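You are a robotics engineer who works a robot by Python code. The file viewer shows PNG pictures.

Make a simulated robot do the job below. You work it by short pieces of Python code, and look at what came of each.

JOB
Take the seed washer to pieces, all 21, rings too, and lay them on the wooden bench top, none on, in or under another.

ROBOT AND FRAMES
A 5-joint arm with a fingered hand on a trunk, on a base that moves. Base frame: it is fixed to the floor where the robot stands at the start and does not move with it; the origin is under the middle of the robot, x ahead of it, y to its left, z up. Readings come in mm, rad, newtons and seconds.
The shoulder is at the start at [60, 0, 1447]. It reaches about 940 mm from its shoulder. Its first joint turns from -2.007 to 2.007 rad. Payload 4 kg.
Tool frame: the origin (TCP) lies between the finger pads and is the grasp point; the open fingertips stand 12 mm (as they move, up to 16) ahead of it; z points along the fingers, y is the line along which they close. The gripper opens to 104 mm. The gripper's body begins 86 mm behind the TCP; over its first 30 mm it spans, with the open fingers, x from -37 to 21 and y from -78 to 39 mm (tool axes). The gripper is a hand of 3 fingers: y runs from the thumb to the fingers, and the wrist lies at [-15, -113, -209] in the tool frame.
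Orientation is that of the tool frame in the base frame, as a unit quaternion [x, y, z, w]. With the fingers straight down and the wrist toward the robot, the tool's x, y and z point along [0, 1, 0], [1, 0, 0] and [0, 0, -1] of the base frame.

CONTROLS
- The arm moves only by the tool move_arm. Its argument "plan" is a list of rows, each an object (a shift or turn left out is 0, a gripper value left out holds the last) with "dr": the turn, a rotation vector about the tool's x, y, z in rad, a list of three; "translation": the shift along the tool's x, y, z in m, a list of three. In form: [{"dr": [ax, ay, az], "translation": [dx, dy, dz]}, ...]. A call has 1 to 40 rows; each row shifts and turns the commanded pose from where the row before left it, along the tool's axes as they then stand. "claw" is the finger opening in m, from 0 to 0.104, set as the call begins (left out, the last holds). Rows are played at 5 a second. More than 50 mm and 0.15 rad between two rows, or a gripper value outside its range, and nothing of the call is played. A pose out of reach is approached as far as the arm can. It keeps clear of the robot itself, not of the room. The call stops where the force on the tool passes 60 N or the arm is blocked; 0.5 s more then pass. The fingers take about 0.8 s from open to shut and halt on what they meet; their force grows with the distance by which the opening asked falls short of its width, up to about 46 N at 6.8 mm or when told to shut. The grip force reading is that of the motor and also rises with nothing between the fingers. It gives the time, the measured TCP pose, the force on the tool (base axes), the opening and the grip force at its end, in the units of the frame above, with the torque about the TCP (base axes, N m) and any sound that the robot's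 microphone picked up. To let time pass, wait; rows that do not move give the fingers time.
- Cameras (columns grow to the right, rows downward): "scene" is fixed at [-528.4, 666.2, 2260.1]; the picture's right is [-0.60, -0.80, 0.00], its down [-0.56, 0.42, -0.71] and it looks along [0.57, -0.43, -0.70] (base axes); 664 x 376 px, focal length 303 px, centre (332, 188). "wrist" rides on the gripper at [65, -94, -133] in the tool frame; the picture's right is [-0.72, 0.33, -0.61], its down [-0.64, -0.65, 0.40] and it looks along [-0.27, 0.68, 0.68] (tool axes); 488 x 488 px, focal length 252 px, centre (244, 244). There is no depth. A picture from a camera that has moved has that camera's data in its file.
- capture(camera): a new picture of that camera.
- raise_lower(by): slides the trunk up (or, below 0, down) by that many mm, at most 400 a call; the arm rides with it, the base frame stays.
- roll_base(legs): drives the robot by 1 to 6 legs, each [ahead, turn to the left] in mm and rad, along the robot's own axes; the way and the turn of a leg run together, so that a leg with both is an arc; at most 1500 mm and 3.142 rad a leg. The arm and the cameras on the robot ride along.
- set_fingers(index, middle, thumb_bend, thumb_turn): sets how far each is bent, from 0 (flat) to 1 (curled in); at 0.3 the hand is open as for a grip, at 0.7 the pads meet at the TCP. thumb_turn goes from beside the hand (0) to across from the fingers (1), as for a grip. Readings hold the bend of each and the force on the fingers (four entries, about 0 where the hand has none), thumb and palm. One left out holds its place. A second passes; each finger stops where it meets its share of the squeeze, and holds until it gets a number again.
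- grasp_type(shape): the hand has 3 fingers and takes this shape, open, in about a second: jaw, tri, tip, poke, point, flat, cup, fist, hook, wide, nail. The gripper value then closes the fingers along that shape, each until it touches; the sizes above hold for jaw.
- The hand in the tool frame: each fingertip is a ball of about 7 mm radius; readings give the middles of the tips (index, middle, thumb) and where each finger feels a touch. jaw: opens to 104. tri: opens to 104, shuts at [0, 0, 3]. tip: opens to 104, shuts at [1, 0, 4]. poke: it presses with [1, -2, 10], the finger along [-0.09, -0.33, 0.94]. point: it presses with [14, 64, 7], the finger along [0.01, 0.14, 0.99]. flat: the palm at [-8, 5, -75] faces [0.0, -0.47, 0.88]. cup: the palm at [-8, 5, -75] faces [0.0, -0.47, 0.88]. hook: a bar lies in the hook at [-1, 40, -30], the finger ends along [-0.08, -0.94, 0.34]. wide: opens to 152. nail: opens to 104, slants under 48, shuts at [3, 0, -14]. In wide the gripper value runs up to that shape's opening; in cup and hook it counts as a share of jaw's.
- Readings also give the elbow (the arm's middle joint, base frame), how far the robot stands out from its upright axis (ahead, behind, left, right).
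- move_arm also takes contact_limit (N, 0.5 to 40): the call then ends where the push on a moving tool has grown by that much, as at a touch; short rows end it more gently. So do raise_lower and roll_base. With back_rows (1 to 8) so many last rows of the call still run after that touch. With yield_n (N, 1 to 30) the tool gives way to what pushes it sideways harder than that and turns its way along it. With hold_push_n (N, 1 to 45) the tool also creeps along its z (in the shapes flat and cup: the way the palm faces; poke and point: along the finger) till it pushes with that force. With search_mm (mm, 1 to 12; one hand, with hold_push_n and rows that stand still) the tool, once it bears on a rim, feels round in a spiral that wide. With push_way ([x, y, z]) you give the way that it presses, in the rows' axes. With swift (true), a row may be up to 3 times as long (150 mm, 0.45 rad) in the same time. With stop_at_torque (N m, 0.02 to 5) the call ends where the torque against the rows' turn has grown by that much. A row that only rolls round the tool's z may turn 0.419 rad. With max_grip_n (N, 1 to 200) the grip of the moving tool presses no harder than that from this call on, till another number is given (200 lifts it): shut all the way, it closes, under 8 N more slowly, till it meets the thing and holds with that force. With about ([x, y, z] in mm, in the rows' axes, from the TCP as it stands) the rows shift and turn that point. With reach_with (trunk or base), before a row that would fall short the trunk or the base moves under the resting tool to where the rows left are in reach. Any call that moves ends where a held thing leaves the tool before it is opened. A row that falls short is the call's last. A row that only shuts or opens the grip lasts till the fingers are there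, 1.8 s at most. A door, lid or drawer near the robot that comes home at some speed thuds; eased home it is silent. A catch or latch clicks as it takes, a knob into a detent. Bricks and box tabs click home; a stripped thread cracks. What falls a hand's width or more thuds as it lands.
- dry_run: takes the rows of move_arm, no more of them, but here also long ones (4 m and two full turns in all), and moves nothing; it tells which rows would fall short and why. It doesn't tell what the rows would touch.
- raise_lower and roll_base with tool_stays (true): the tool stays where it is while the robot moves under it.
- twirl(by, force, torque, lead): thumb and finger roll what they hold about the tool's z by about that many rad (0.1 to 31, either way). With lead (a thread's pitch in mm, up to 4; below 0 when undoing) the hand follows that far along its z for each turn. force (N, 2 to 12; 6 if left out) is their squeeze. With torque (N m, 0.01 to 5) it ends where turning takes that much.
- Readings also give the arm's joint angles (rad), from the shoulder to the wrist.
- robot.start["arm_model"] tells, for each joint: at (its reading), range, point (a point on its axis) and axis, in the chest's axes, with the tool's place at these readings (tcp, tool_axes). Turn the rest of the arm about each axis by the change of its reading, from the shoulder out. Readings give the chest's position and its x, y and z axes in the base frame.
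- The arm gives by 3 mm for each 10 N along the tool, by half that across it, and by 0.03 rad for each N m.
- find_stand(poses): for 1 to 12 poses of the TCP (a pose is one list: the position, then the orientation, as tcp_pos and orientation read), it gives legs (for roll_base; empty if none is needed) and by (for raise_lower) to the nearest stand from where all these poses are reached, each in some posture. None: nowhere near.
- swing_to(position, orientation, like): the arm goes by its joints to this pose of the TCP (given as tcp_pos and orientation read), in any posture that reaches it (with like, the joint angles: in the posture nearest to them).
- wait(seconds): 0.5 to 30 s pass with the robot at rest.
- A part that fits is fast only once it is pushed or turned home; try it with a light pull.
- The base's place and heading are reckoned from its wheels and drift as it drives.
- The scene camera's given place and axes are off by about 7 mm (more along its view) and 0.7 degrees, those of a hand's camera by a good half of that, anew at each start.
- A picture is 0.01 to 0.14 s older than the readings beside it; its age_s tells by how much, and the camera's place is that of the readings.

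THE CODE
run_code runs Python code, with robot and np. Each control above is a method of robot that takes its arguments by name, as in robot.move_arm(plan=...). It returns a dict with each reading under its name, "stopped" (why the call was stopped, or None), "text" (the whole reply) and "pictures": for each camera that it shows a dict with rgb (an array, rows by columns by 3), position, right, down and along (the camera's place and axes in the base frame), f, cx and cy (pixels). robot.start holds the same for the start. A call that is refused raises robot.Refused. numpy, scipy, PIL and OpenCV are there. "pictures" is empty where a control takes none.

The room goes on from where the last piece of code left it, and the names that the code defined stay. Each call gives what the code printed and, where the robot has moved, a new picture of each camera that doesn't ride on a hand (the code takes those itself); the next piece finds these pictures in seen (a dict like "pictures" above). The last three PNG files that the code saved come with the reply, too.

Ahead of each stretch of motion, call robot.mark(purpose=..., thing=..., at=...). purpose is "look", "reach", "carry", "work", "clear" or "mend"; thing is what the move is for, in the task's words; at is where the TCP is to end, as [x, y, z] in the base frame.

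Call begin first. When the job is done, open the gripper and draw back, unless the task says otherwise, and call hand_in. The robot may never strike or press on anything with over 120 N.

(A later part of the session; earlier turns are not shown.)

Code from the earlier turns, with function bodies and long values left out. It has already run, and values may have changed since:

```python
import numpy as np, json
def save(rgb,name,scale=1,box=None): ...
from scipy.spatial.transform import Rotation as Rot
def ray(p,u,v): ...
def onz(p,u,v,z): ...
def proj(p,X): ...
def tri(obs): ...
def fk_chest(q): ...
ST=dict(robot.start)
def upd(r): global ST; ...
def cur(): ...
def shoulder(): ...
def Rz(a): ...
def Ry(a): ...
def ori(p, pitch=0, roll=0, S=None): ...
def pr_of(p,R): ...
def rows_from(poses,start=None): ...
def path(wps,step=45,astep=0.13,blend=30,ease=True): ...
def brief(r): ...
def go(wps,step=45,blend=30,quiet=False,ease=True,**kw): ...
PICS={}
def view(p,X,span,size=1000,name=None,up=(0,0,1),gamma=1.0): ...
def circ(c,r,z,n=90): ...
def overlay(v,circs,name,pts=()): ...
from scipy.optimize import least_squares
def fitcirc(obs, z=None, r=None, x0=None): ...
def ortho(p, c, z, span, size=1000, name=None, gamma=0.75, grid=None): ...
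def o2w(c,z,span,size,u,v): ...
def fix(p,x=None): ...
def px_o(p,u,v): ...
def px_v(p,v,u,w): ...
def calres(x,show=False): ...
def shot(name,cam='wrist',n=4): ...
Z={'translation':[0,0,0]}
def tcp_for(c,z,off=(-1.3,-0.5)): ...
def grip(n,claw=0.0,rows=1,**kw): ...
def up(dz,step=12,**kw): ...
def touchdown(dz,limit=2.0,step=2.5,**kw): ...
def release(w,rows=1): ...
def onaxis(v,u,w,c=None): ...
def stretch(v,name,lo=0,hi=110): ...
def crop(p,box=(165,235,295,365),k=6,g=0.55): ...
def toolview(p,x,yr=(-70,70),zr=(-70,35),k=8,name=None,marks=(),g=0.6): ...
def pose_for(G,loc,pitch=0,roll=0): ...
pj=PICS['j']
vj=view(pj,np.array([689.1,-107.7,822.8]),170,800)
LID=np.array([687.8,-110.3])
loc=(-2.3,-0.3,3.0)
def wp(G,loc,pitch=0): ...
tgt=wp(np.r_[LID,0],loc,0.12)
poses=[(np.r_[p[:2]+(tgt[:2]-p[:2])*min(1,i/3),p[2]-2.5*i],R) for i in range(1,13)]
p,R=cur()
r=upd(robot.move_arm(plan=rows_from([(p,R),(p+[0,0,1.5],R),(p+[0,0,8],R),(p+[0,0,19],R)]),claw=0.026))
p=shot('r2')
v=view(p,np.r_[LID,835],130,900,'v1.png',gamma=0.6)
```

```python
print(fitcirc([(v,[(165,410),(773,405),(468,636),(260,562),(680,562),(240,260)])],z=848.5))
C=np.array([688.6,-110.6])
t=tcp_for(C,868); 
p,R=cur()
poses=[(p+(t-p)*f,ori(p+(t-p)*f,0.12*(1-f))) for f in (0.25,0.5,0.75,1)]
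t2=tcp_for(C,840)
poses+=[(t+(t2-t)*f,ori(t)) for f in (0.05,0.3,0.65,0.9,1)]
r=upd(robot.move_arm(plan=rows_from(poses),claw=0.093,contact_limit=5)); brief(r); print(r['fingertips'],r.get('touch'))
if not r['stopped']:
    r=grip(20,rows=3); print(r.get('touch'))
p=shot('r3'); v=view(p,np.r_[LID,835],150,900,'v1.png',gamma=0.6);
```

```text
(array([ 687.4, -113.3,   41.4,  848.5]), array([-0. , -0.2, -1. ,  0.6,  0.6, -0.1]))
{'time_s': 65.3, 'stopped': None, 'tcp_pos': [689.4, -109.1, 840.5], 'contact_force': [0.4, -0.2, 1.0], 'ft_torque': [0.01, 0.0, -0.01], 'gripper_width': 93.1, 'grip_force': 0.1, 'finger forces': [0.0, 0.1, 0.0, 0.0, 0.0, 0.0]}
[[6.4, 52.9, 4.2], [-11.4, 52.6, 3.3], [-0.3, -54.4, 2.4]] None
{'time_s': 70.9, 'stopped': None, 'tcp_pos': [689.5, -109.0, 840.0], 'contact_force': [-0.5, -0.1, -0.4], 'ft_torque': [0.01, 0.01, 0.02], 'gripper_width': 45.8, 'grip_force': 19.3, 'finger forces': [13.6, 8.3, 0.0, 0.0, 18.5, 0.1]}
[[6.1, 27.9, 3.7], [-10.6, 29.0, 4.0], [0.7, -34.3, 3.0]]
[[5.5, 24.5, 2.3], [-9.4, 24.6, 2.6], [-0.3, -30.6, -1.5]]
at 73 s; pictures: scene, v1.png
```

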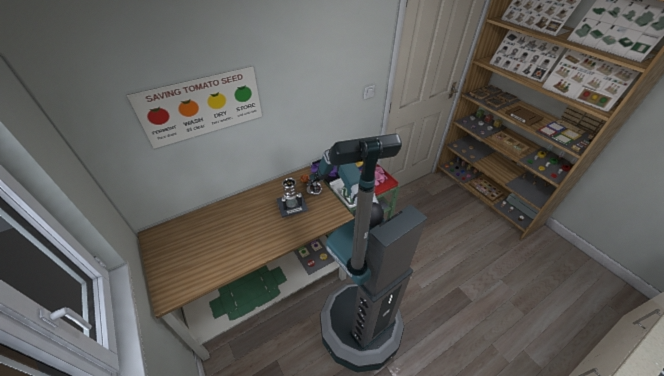

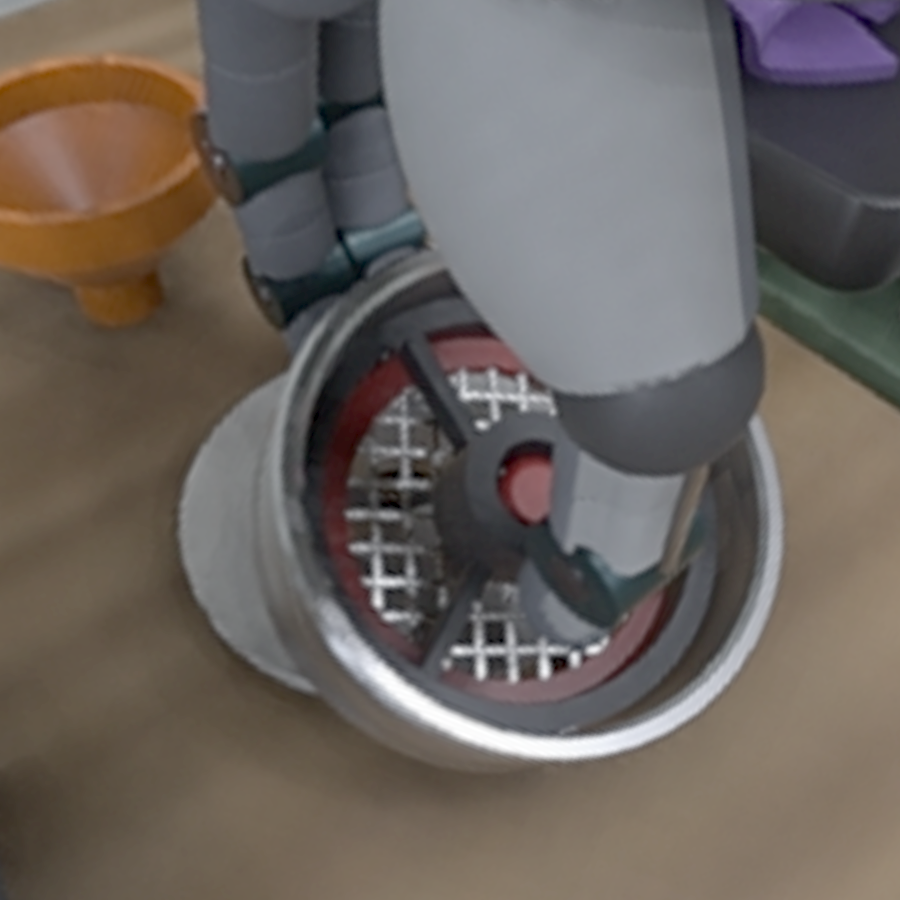

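```python
def circ3(c,n,r,N=720):
    n=np.array(n,float)/np.linalg.norm(n); a=np.cross(n,[0,1,0.]); a/=np.linalg.norm(a); b=np.cross(n,a); t=np.linspace(0,2*np.pi,N)[:,None]
    return np.array(c)+r*(np.cos(t)*a+np.sin(t)*b)
def cres(v,C,pts):
    U=proj(v,C); s=np.linalg.norm(C.mean(0)-v['position'])/v['f']; out=[]
    for u in pts:
        d=np.linalg.norm(U-np.array(u),axis=1); i=min(max(d.argmin(),1),len(U)-2); t=U[i+1]-U[i-1]; t/=np.linalg.norm(t); e=np.array(u)-U[i]; out.append((e[0]*t[1]-e[1]*t[0])*s)
    return out
def nrm(x): return np.array([x[3],x[4],1])/np.linalg.norm([x[3],x[4],1])
def res(x):
    n=nrm(x); c=x[:3]
    return cres(v,circ3(c,n,41.3),[(783,520),(750,415),(745,660),(650,742),(560,761),(440,725),(350,660),(278,480),(300,360),(360,285),(430,250)])+cres(v,circ3(c-n*1.5,n,12),[(465,490),(480,440),(530,411),(490,540)])+cres(v,circ3(c-n*23,n,27.2),[(346,510),(400,390),(480,366),(380,615),(500,682),(600,655)])
s_=least_squares(res,[668,-115,845,-0.4,0]); x=s_.x; print(x,nrm(x)*100,np.round(s_.fun,1),np.degrees(np.arccos(nrm(x)[2])))
n=nrm(x); print('lowest',circ3(x[:3]-n*26,n,41)[:,2].min(),circ3(x[:3]-n*31,n,35.5)[:,2].min())
p,R=cur(); print(R.T@(x[:3]-p),R.T@n*100)
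print(fitcirc([(v,[(178,530),(200,440),(280,375),(220,630),(310,690)])],z=809,r=41))
print(ST['text'])
```

```text
[ 668.2 -111.6  843.3   -0.5    0. ] [-44.4   3.   89.5] [ 0.   1.1  0.2  0.1 -0.1  0.8  0.1  0.3 -0.1 -0.2 -0.  -0.8  0.2  0.1
 -1.   0.8 -0.9 -1.2  0.3 -0.4 -1.8] 26.432608991576405
lowest 801.7752314587605 799.7462333863008
[ -6.8 -20.4  -3.3] [ -5.5 -44.3 -89.5]
(array([ 702.1, -109.1,   41. ,  809. ]), array([ 0.6, -0.7, -0.3,  0.4, -0.8]))
time_s: 70.9
tcp_pos: [689.5, -109.0, 840.0]
orientation: [0.774, 0.633, 0.001, -0.002]
contact_force: [-0.5, -0.1, -0.4]
mean force: [-0.02, -0.05, -0.55]
ft_torque: [0.01, 0.01, 0.02]
gripper_width: 45.8
grip_force: 19.3
shape: jaw
bend: [0.54, 0.53, 0.52, 1.0]
finger forces: [13.6, 8.3, 0.0, 0.0, 18.5, 0.1]
fingertips: [[6.1, 27.9, 3.7], [-10.6, 29.0, 4.0], [0.7, -34.3, 3.0]]
touch: [[5.5, 24.5, 2.3], [-9.4, 24.6, 2.6], [-0.3, -30.6, -1.5]]
joint angles: [0.195, 1.141, 0.0, 1.503, 0.0, -0.147, 0.005]
elbow: [380.1, -62.7, 1342.6]
joints allow a turn about the tool's z of: [0.0, 0.0]
trunk travel left (down, up): [-748.0, 242.0]
robot x, y, heading: [-3.3, -3.2, 0.001]
stands out: [753.0, 286.0, 326.0, 326.0]
chest position: [-0.1, 0.2, 1234.6]
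chest axes: [[1.0, 0.0, -0.0001], [0.0, 1.0, 0.0], [0.0001, 0.0, 1.0]]
at 73 s; pictures: none, as the robot has not moved
```

```python
loc=(-6.8,-20.4,-3.3)
robot.mark(purpose='mend',thing='top sieve',at=[588,-100,830])
r=go([wp((668,-111.6,860),loc,0)],step=8)
p=shot('r4'); v=view(p,cur()[0],150,900,'v1.png',gamma=0.6);
if r['gripper_width']>42:
    r=go([wp((625,-106,864),loc,-0.15),wp((568,-100,858),loc,-0.43)],step=30,blend=40)
    p=shot('r5'); v=view(p,np.array([568,-100,850.]),150,900,'v2.png',gamma=0.6); print(r['fingertips'],r['touch'])
```

```text
{'time_s': 75.0, 'stopped': None, 'tcp_pos': [689.4, -109.3, 855.5], 'contact_force': [0.0, -0.3, -1.1], 'ft_torque': [-0.01, -0.03, 0.03], 'gripper_width': 45.0, 'grip_force': 20.2, 'finger forces': [13.6, 8.6, 0.0, 0.0, 18.9, 0.0]}
{'time_s': 79.7, 'stopped': None, 'tcp_pos': [586.2, -98.2, 847.0], 'contact_force': [-0.7, 0.6, -1.1], 'ft_torque': [0.0, -0.02, 0.04], 'gripper_width': 44.6, 'grip_force': 20.2, 'finger forces': [13.1, 9.1, 0.1, 0.0, 18.3, 0.0]}
[[6.1, 27.9, 3.7], [-10.8, 28.7, 4.5], [-0.6, -33.9, 2.9]] [[6.9, 24.5, 3.1], [-10.3, 25.2, 3.4], [0.4, -29.8, -1.7]]
at 82 s; pictures: scene, v1.png, v2.png
```

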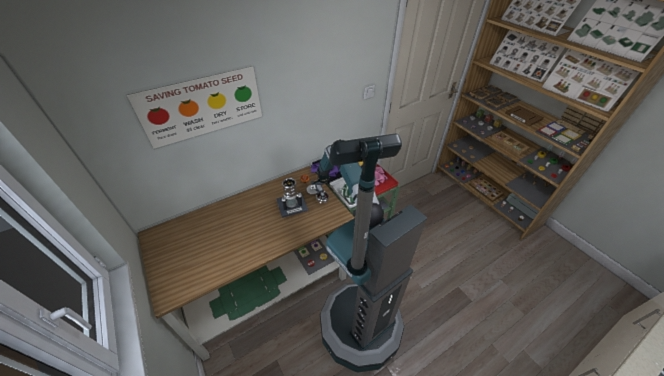

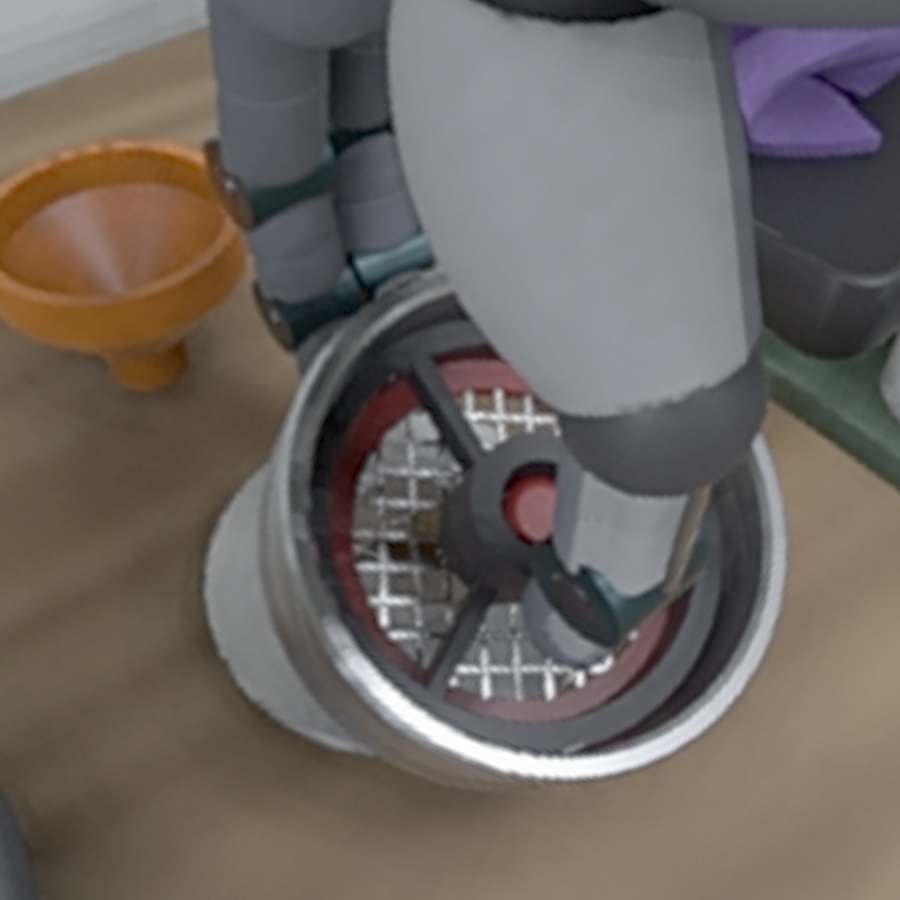

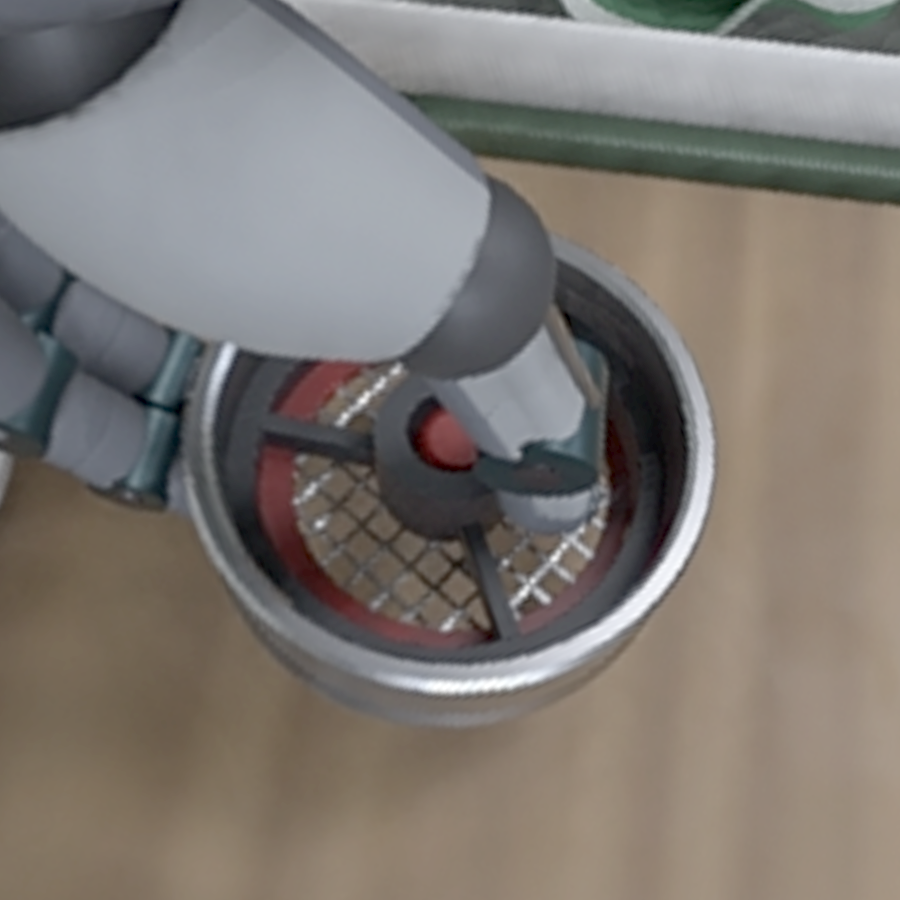

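```python
r=touchdown(30); print(r['touch'])
r=upd(robot.move_arm(plan=[Z,Z],claw=0.062)); brief(r); print(r['fingertips'],r.get('touch'))
p=shot('r6'); v=view(p,np.array([568,-100,828.]),150,900,'v1.png',gamma=0.6);
```

```text
{'time_s': 87.0, 'stopped': "stopped in row 12: the force on the tool changed by as much as was asked; the commanded pose now lies on the row's line, as far along as the tool got", 'tcp_pos': [586.0, -95.2, 824.0], 'contact_force': [-1.5, 0.6, 1.7], 'ft_torque': [0.01, -0.09, 0.01], 'gripper_width': 44.6, 'grip_force': 20.2, 'finger forces': [16.8, 9.4, 0.0, 0.1, 19.1, 0.0]}
[[6.3, 24.6, 4.7], [-9.7, 25.1, 2.7], [-0.1, -30.1, -0.8]]
{'time_s': 89.0, 'stopped': None, 'tcp_pos': [586.3, -95.6, 826.3], 'contact_force': [-4.5, 0.8, 11.0], 'ft_torque': [0.03, -0.22, 0.02], 'gripper_width': 63.2, 'grip_force': 0.0, 'finger forces': [8.2, 2.6, 0.1, 0.1, 0.0, 0.0]}
[[5.8, 37.4, 3.9], [-10.8, 40.0, 2.6], [-0.2, -38.5, 3.0]] [[9.4, 40.2, 12.7], [-6.9, 39.4, 12.2], None]
at 89 s; pictures: scene, v1.png
```

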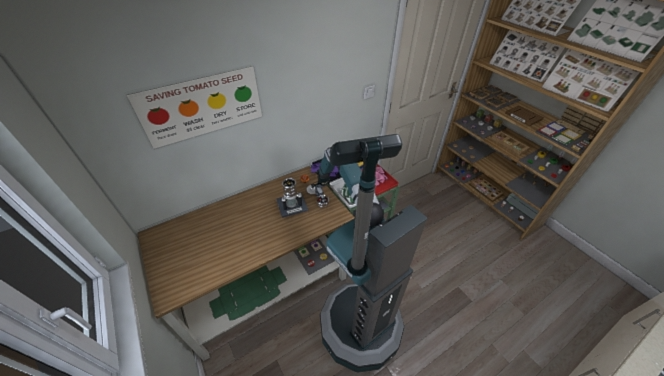

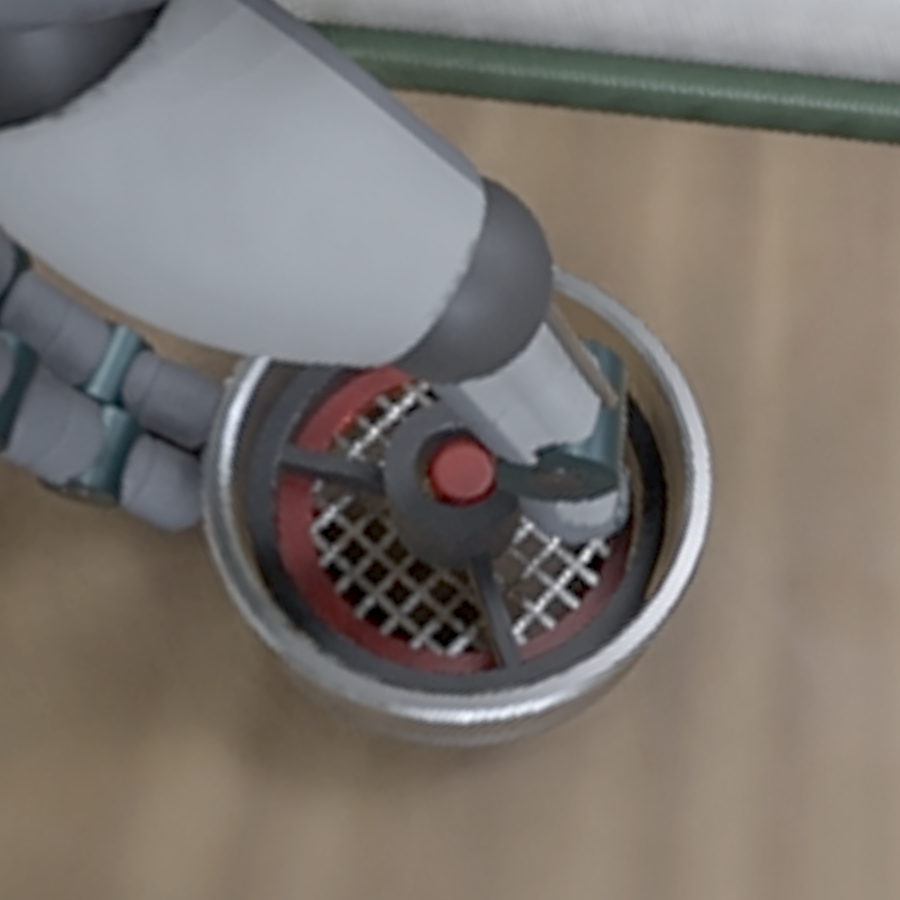

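```python
BZ=800.0
p,R=cur()
robot.mark(purpose='reach',thing='lid',at=[700,-108,824])
r=go([np.r_[p+[2,0,55],-0.43,0],(660,-104,885,-0.15,0),(697,-107,865,0,0)],step=35,blend=30)
p=shot('t'); v=view(p,np.array([702,-109,815.]),150,900,'v1.png',gamma=0.7); save(p['rgb'],'w.png',2)
```

```text
{'time_s': 90.8, 'stopped': None, 'tcp_pos': [696.3, -109.1, 862.8], 'contact_force': [-0.1, 0.1, -0.6], 'ft_torque': [0.03, 0.03, -0.01], 'gripper_width': 62.3, 'grip_force': 0.1, 'finger forces': [0.0, 0.1, 0.1, 0.0, 0.0, 0.0]}
at 91 s; pictures: scene, v1.png, w.png
```

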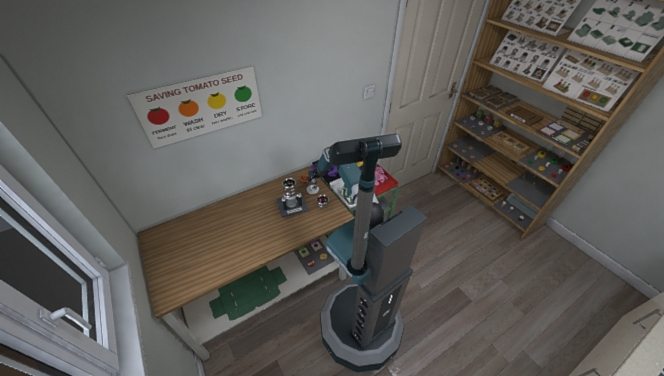

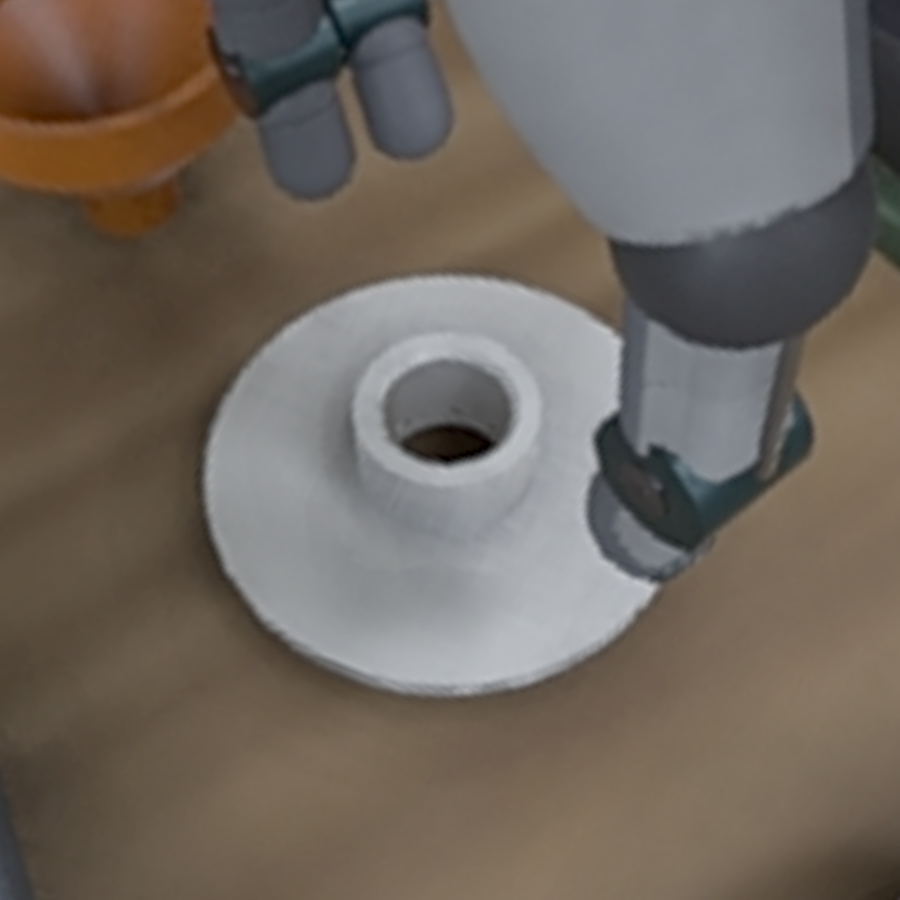

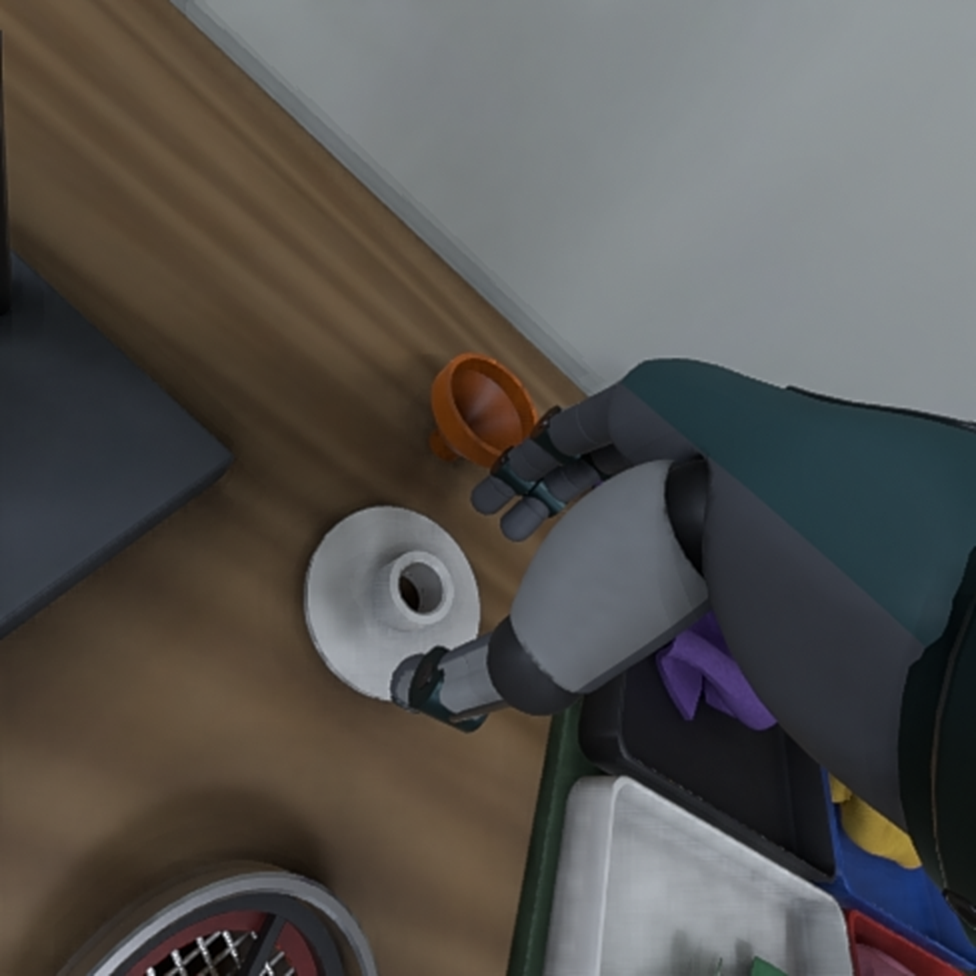

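```python
f1=fitcirc([(v,[(353,410),(543,408),(447,333),(447,485),(380,355),(515,355)])],z=825)[0]; f2=fitcirc([(v,[(204,480),(445,274),(445,688),(280,632),(610,630),(290,322),(600,322)])],z=809)[0]; print(f1,f2)
c=(f1[:2]+f2[:2])/2
t=tcp_for(c,823.5,off=(-2,-1))
r=go([(t[0],t[1],850),t],step=18,claw=0.048)
r=grip(12,rows=3); print(r['touch'])
robot.mark(purpose='carry',thing='lid',at=[490,130,823])
if 15<r['gripper_width']<30:
    r=go([(t[0]-2,t[1],888),(520,-50,888),(490,125,872),(490,130,836)],blend=45,step=40)
    r=touchdown(20,step=2)
    p=shot('u'); v=view(p,np.array([490,130,815.]),150,900,'v1.png',gamma=0.7); save(p['rgb'],'w.png',2)
```

```text
[ 703.7 -110.    15.2  825. ] [ 704.  -109.8   41.5  809. ]
{'time_s': 92.1, 'stopped': None, 'tcp_pos': [706.8, -108.5, 820.8], 'contact_force': [-0.2, 0.7, 1.2], 'ft_torque': [0.01, -0.03, -0.01], 'gripper_width': 47.1, 'grip_force': 0.1, 'finger forces': [0.6, 0.9, 0.0, 0.0, 0.4, 0.0]}
{'time_s': 93.5, 'stopped': None, 'tcp_pos': [707.0, -108.4, 821.3], 'contact_force': [0.7, 0.5, 2.1], 'ft_torque': [0.03, -0.07, -0.02], 'gripper_width': 22.4, 'grip_force': 6.8, 'finger forces': [2.7, 0.0, 0.0, 0.1, 1.1, 0.0]}
[[5.8, 13.9, 4.0], [-11.2, 14.4, 3.9], [0.4, -25.8, 3.2]]
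[[6.7, 12.7, 9.1], None, [-1.3, -18.8, 2.6]]
{'time_s': 96.8, 'stopped': None, 'tcp_pos': [488.7, 129.7, 834.3], 'contact_force': [0.0, -0.3, -0.1], 'ft_torque': [-0.01, -0.02, 0.03], 'gripper_width': 20.7, 'grip_force': 12.3, 'finger forces': [6.7, 4.5, 0.1, 0.1, 11.0, 0.1]}
{'time_s': 98.9, 'stopped': "stopped in row 8: the force on the tool changed by as much as was asked; the commanded pose now lies on the row's line, as far along as the tool got", 'tcp_pos': [489.5, 131.7, 821.1], 'contact_force': [0.0, 0.1, 1.6], 'ft_torque': [0.0, 0.0, 0.01], 'gripper_width': 20.4, 'grip_force': 11.8, 'finger forces': [7.4, 4.7, 0.1, 0.0, 11.3, 0.0]}
at 99 s; pictures: scene, v1.png, w.png
```

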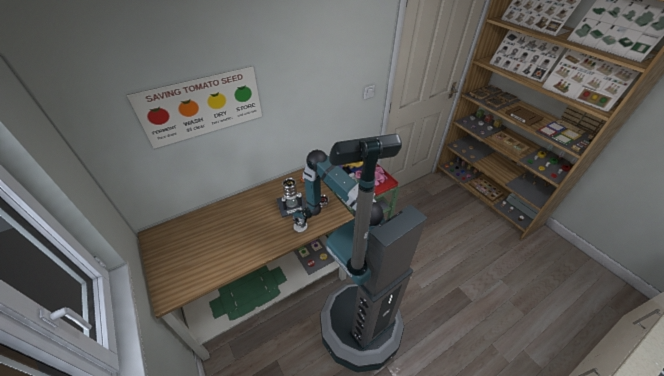

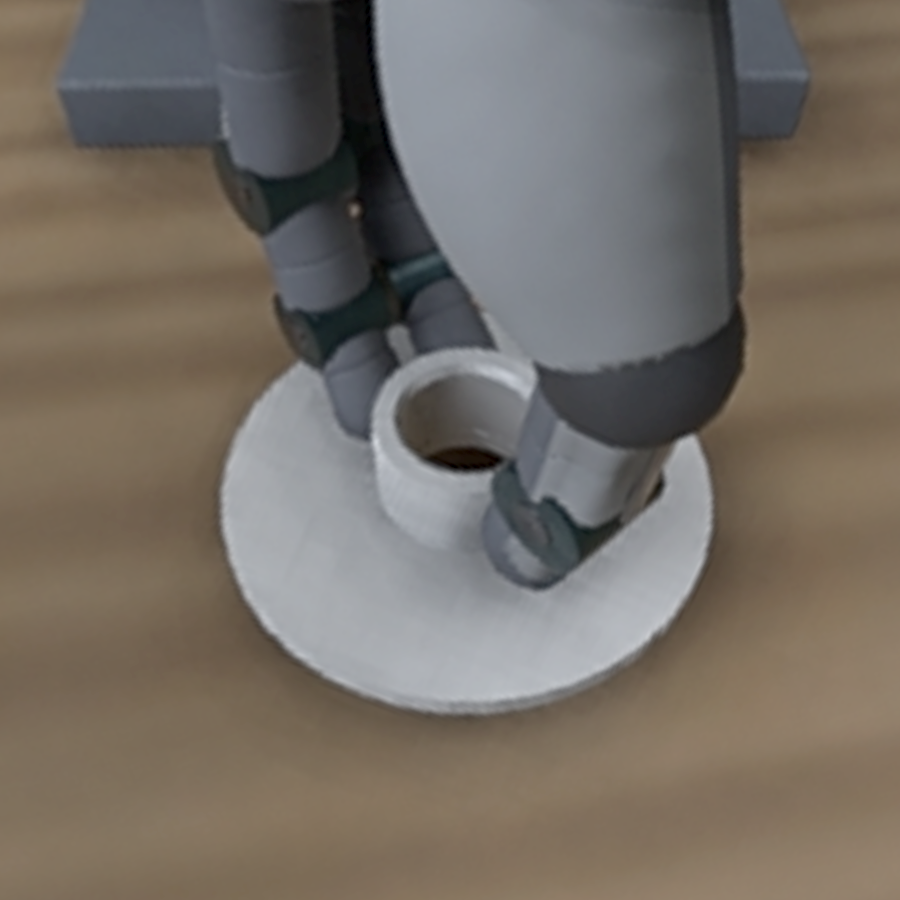

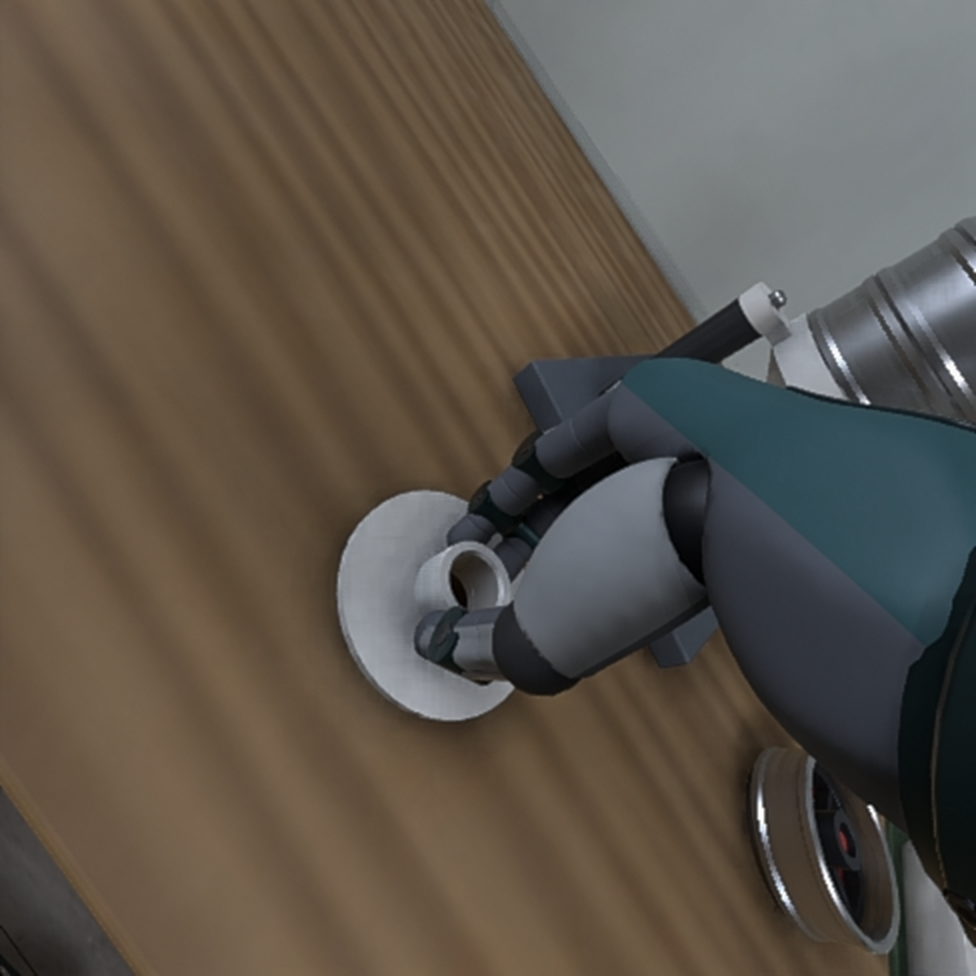

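```python
f1=fitcirc([(v,[(371,420),(462,349),(400,365),(400,470),(462,486),(520,358)])],z=824.5)[0]; f2=fitcirc([(v,[(221,510),(465,704),(300,655),(640,650),(712,505),(270,385)])],z=808.5)[0]; print(f1,f2)
LID=(f1[:2]+f2[:2])/2
CMD=cur()
def rows_from(poses,start=None):
    p,R=start or CMD; rows=[]
    for p2,R2 in poses:
        rows.append({'translation':(R.T@(p2-p)/1000).tolist(),'dr':Rot.from_matrix(R.T@R2).as_rotvec().tolist()}); p,R=p2,R2
    return rows
def play(rows,quiet=False,**kw):
    global CMD
    r=upd(robot.move_arm(plan=rows,**kw))
    p,R=CMD
    for w in rows:
        p=p+R@np.array(w.get('translation',[0,0,0]))*1000; R=R@Rot.from_rotvec(w.get('dr',[0,0,0])).as_matrix()
    pm,Rm=cur()
    if r['stopped'] or kw.get('hold_push_n') or kw.get('yield_n'): CMD=(pm,Rm)
    elif np.linalg.norm(r['contact_force'])<3 and np.linalg.norm([np.linalg.norm(w.get('translation',[0])) for w in rows])>0.003:
        k=0.35; CMD=(p+k*(pm-p),R@Rot.from_rotvec(k*Rot.from_matrix(R.T@Rm).as_rotvec()).as_matrix())
    else: CMD=(p,R)
    if not quiet or r['stopped']: brief(r); print('   err',pm-p,'tips',r['fingertips'],'touch',r.get('touch'), r.get('sound',''))
    return r
def path(wps,step=45,astep=0.13,blend=30,ease=True,slow_start=False):
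    p,R=CMD; pt,rl=pr_of(p,R)
    P=[np.r_[p,pt,rl]]+[np.r_[np.array(w,float),[0,0]][:5] for w in wps]
    W=np.array([1,1,1,step/astep,step/astep])
    pts=[P[0]]
    for i in range(1,len(P)-1):
        a,b,c=P[i-1],P[i],P[i+1]; la=np.linalg.norm((b-a)*W); lc=np.linalg.norm((c-b)*W)
        r=min(blend,la*0.5,lc*0.5)
        if r<1e-3: pts.append(b); continue
        s=b+(a-b)*r/la; e=b+(c-b)*r/lc
        for t in np.linspace(0,1,9): pts.append((1-t)**2*s+2*t*(1-t)*b+t*t*e)
    pts.append(P[-1]); pts=np.array(pts)
    sl=np.r_[0,np.cumsum(np.linalg.norm(np.diff(pts,axis=0)*W,axis=1))]+np.arange(len(pts))*1e-9
    pre=[0.06,0.25,0.6] if slow_start else [0.5]; post=[0.55,0.2]
    n=0
    while True:
        w_=np.array(pre+[1]*n+post)
        if w_.sum()*step>=sl[-1]:
            ts=np.cumsum(w_)/w_.sum()
            Q=np.stack([np.interp(ts*sl[-1],sl,pts[:,k]) for k in range(5)],1)
            rows=rows_from([(q[:3],ori(q[:3],q[3],q[4])) for q in Q])
            if all(np.linalg.norm(r['translation'])<0.0495 and np.linalg.norm(r['dr'])<0.148 for r in rows): return rows
        n+=1
def go(wps,step=45,blend=30,quiet=False,pre=0,slow_start=False,**kw):
    rows=[Z]*pre+path(wps,step=step,blend=blend,slow_start=slow_start)
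    assert len(rows)<=40
    return play(rows,quiet=quiet,**kw)
def grip(n,claw=0.0,rows=1,**kw):
    r=play([Z]*rows,claw=claw,max_grip_n=n,quiet=True,**kw)
    for i in range(3):
        if r['finger forces'][4]>0.6*n: break
        r=upd(robot.wait(seconds=0.5))
    brief(r); print('   tips',r['fingertips'],'touch',r.get('touch')); return r
def touchdown(dz,limit=2.0,step=2.0,**kw):
    p,R=CMD; n=int(np.ceil(dz/step))
    return play(rows_from([(p-[0,0,dz*i/n],R) for i in range(1,n+1)]),contact_limit=limit,**kw)
robot.mark(purpose='reach',thing='top sieve',at=[568,-98,822])
p=CMD[0]
r=go([(p[0],p[1],870),(510,-20,875),(562,-97,862)],pre=1,slow_start=True,claw=0.104,blend=35)
p=shot('v'); v=view(p,np.array([568,-100,825.]),150,900,'v1.png',gamma=0.7)
```

```text
[489.1 127.8  15.  824.5] [487.9 127.9  41.6 808.5]
{'time_s': 106.4, 'stopped': None, 'tcp_pos': [562.4, -97.4, 864.3], 'contact_force': [0.2, 0.1, 0.6], 'ft_torque': [0.0, 0.03, 0.0], 'gripper_width': 97.0, 'grip_force': 0.0, 'finger forces': [0.0, 0.1, 0.0, 0.0, 0.0, 0.1]}
   err [ 0.4 -0.4  2.3] tips [[6.2, 58.7, 3.6], [-10.8, 59.1, 4.3], [-1.1, -60.6, 1.3]] touch None
at 109 s; pictures: scene, v1.png
```

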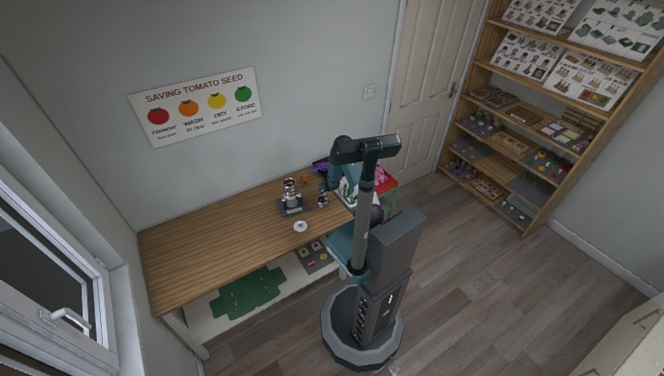

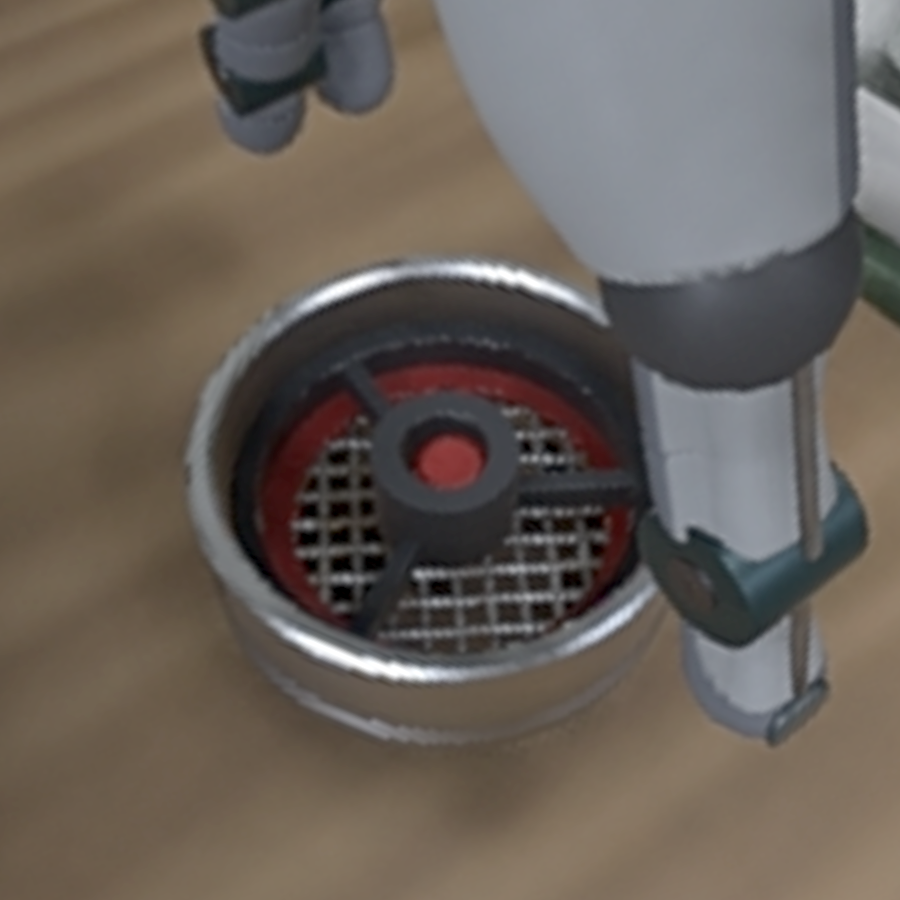

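```python
f1=fitcirc([(v,[(374,452),(519,452),(447,391),(447,513)])],z=830)[0]; f2=fitcirc([(v,[(186,470),(447,256),(447,684),(260,622),(630,625),(270,315),(590,295)])],z=831.5)[0]; print(f1,f2)
c=(f1[:2]+f2[:2])/2
t=tcp_for(c,822,off=(-1.3,0))
r=go([(t[0],t[1],852),t],step=16)
r=grip(25,rows=2)
p=shot('w'); v=view(p,np.r_[c,820.],150,900,'v1.png',gamma=0.7)
```

```text
[565.8 -97.1  11.9 830. ] [565.5 -96.9  41.7 831.5]
{'time_s': 112.5, 'stopped': None, 'tcp_pos': [564.8, -97.4, 824.8], 'contact_force': [-0.6, -0.7, 0.5], 'ft_torque': [-0.02, -0.01, 0.0], 'gripper_width': 97.0, 'grip_force': 0.0, 'finger forces': [0.0, 0.0, 0.0, 0.1, 0.0, 0.0]}
   err [-1.1 -1.7  2.8] tips [[6.2, 58.7, 3.6], [-10.8, 59.1, 4.3], [-1.1, -60.6, 1.3]] touch None 
{'time_s': 114.6, 'stopped': None, 'tcp_pos': [564.6, -97.4, 825.1], 'contact_force': [-0.1, -0.1, 0.3], 'ft_torque': [-0.03, 0.02, -0.03], 'gripper_width': 85.9, 'grip_force': 24.7, 'finger forces': [9.0, 7.2, 0.1, 0.0, 16.4, 0.1]}
   tips [[6.6, 48.5, 6.3], [-11.0, 41.9, 3.6], [1.8, -46.0, 4.3]] touch [[6.3, 39.7, -9.2], [-10.0, 38.2, 4.5], [1.3, -41.4, 0.3]]
at 115 s; pictures: scene, v1.png
```

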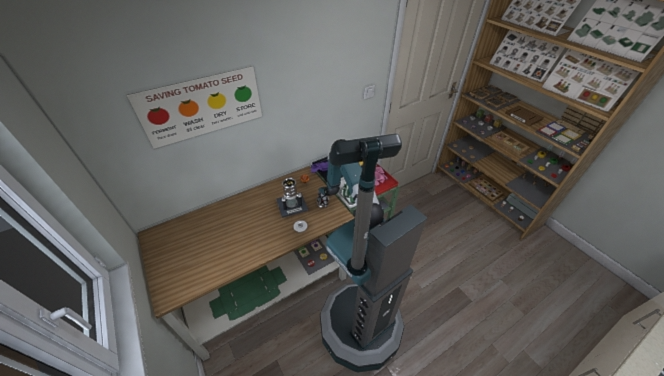

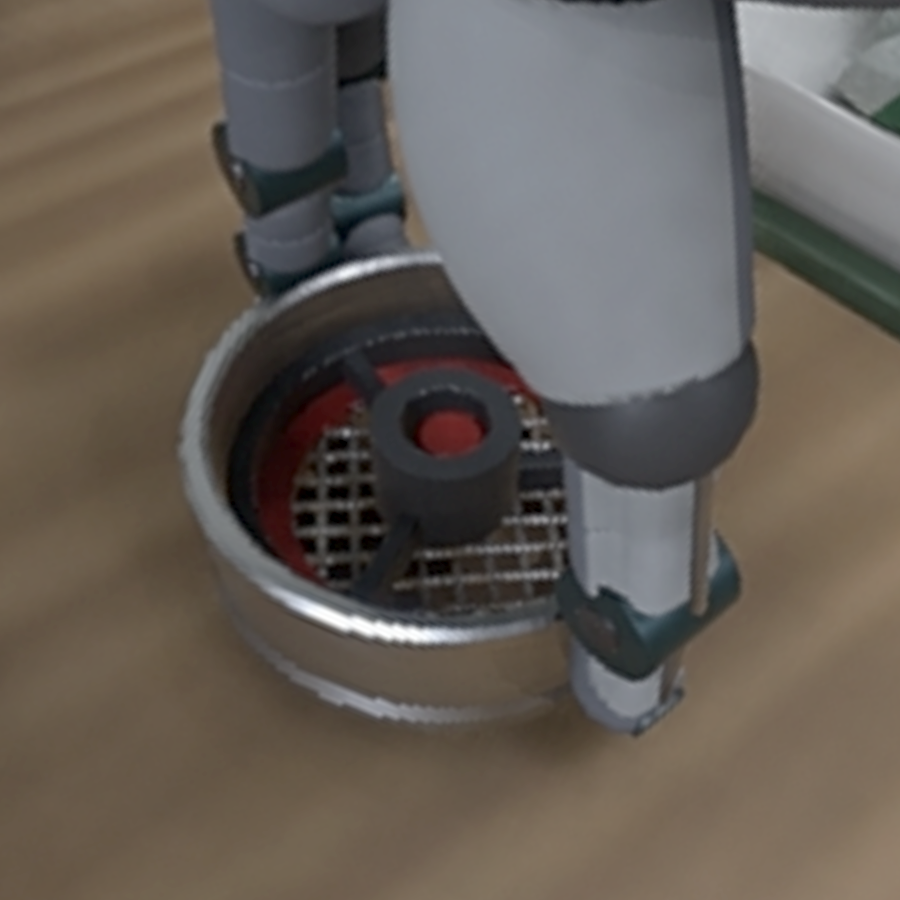

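```python
p,R=cur(); loc=R.T@(np.r_[c,p[2]]-p); print(loc)
f1=fitcirc([(v,[(371,425),(522,425),(447,369),(447,481)])],z=830)[0]; print(f1); loc=R.T@(np.r_[f1[:2],p[2]]-p); print(loc)
robot.mark(purpose='carry',thing='top sieve onto the lid neck',at=[490,130,842])
t=pose_for(np.r_[LID,852],loc)[0]
r=go([(p[0]-3,p[1],872),(505,-20,876),(t[0],t[1],872),t],blend=35,step=40,slow_start=True)
r=touchdown(16)
p=shot('x'); v=view(p,np.r_[LID,835.],150,900,'v1.png',gamma=0.7)
```

```text
[0.6 0.9 0. ]
[564.  -94.6  11.9 830. ]
[ 2.6 -1.2 -0. ]
{'time_s': 117.3, 'stopped': None, 'tcp_pos': [491.6, 127.9, 852.3], 'contact_force': [0.9, 0.2, -2.2], 'ft_torque': [0.02, -0.03, 0.0], 'gripper_width': 85.6, 'grip_force': 24.9, 'finger forces': [14.2, 9.5, 0.0, 0.0, 23.6, 0.0]}
   err [1.3 2.3 0.3] tips [[6.1, 46.8, 5.2], [-12.2, 41.2, 3.4], [-1.0, -47.1, 3.3]] touch [[5.7, 39.1, -9.3], [-10.6, 37.0, 3.8], [-0.2, -42.1, -0.9]] 
{'time_s': 119.1, 'stopped': "stopped in row 7: the force on the tool changed by as much as was asked; the commanded pose now lies on the row's line, as far along as the tool got", 'tcp_pos': [491.9, 126.5, 840.4], 'contact_force': [-0.7, -0.9, 0.8], 'ft_torque': [-0.04, 0.01, 0.0], 'gripper_width': 85.5, 'grip_force': 25.1, 'finger forces': [14.4, 9.1, 0.0, 0.0, 23.3, 0.0]}
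   err [1.1 0.1 4.3] tips [[6.1, 46.8, 5.2], [-12.2, 41.2, 3.4], [-0.1, -47.1, 3.4]] touch [[6.1, 38.3, -9.0], [-9.9, 37.4, 3.0], [0.6, -42.2, -0.6]]
at 119 s; pictures: scene, v1.png
```

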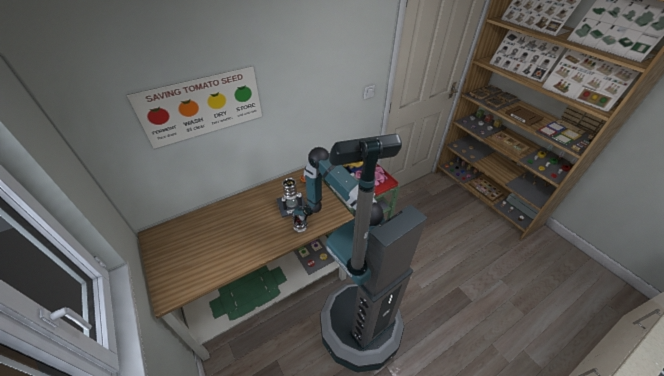

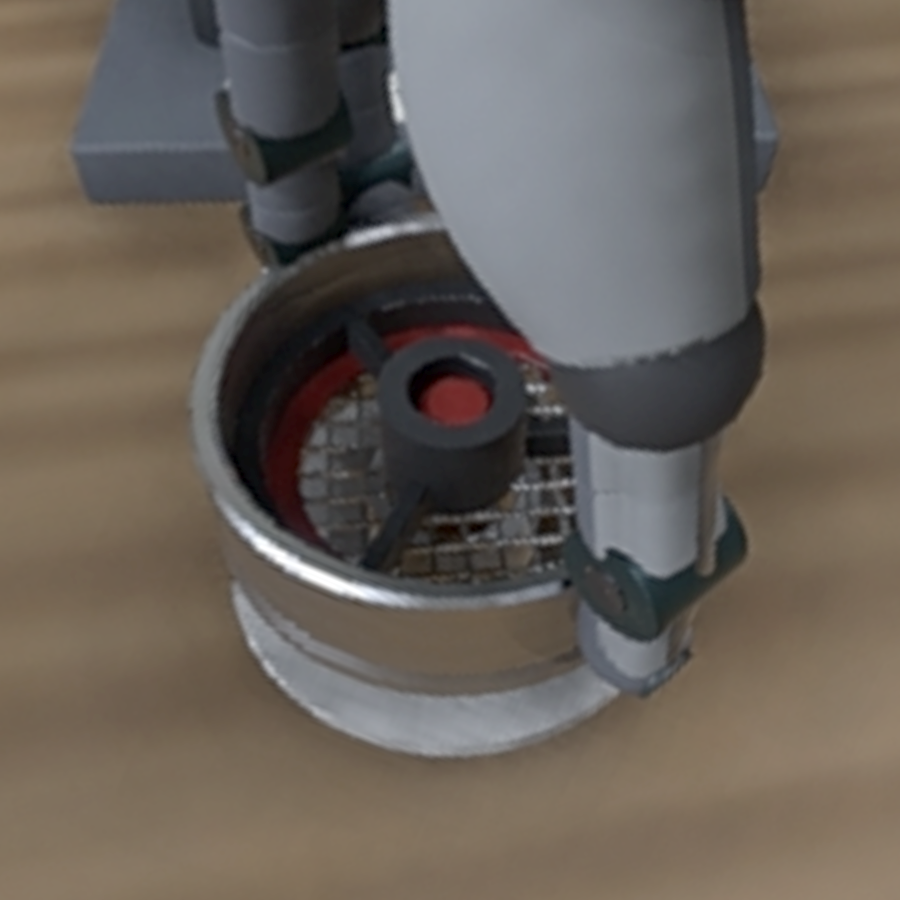

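```python
robot.mark(purpose='work',thing='frame of the top sieve, pressed off its ring',at=[491,127,831])
r=touchdown(10,limit=14,step=1.25); print(r['text'])
p=shot('y'); v=view(p,np.r_[LID,835.],150,900,'v1.png',gamma=0.7)
```

```text
{'time_s': 121.1, 'stopped': None, 'tcp_pos': [492.0, 126.9, 833.5], 'contact_force': [-1.2, -0.9, 5.7], 'ft_torque': [0.03, -0.12, 0.02], 'gripper_width': 85.5, 'grip_force': 24.5, 'finger forces': [14.6, 9.2, 0.0, 0.1, 23.6, 0.1]}
   err [0.1 0.4 3.1] tips [[6.1, 46.8, 5.2], [-12.2, 41.2, 3.4], [-0.1, -47.1, 3.4]] touch [[5.5, 37.6, -9.6], [-10.1, 36.4, 4.0], [1.1, -42.0, -0.5]] 
time_s: 121.1
tcp_pos: [492.0, 126.9, 833.5]
orientation: [0.615, 0.789, 0.003, 0.0]
contact_force: [-1.2, -0.9, 5.7]
ft_torque: [0.03, -0.12, 0.02]
gripper_width: 85.5
grip_force: 24.5
shape: jaw
bend: [0.37, 0.44, 0.37, 0.99]
finger forces: [14.6, 9.2, 0.0, 0.1, 23.6, 0.1]
fingertips: [[6.1, 46.8, 5.2], [-12.2, 41.2, 3.4], [-0.1, -47.1, 3.4]]
touch: [[5.5, 37.6, -9.6], [-10.1, 36.4, 4.0], [1.1, -42.0, -0.5]]
joint angles: [-0.251, 0.965, 0.0, 2.182, 0.0, -0.654, 0.007]
elbow: [351.1, 75.6, 1398.9]
joints allow a turn about the tool's z of: [0.0, 0.0]
trunk travel left (down, up): [-748.0, 242.0]
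robot x, y, heading: [-3.3, -3.2, 0.001]
stands out: [564.0, 286.0, 326.0, 326.0]
chest position: [-0.7, -0.1, 1234.9]
chest axes: [[1.0, -0.0001, 0.0003], [0.0001, 1.0, 0.0], [-0.0003, 0.0, 1.0]]
heard: pop
at 121 s; pictures: scene, v1.png
```

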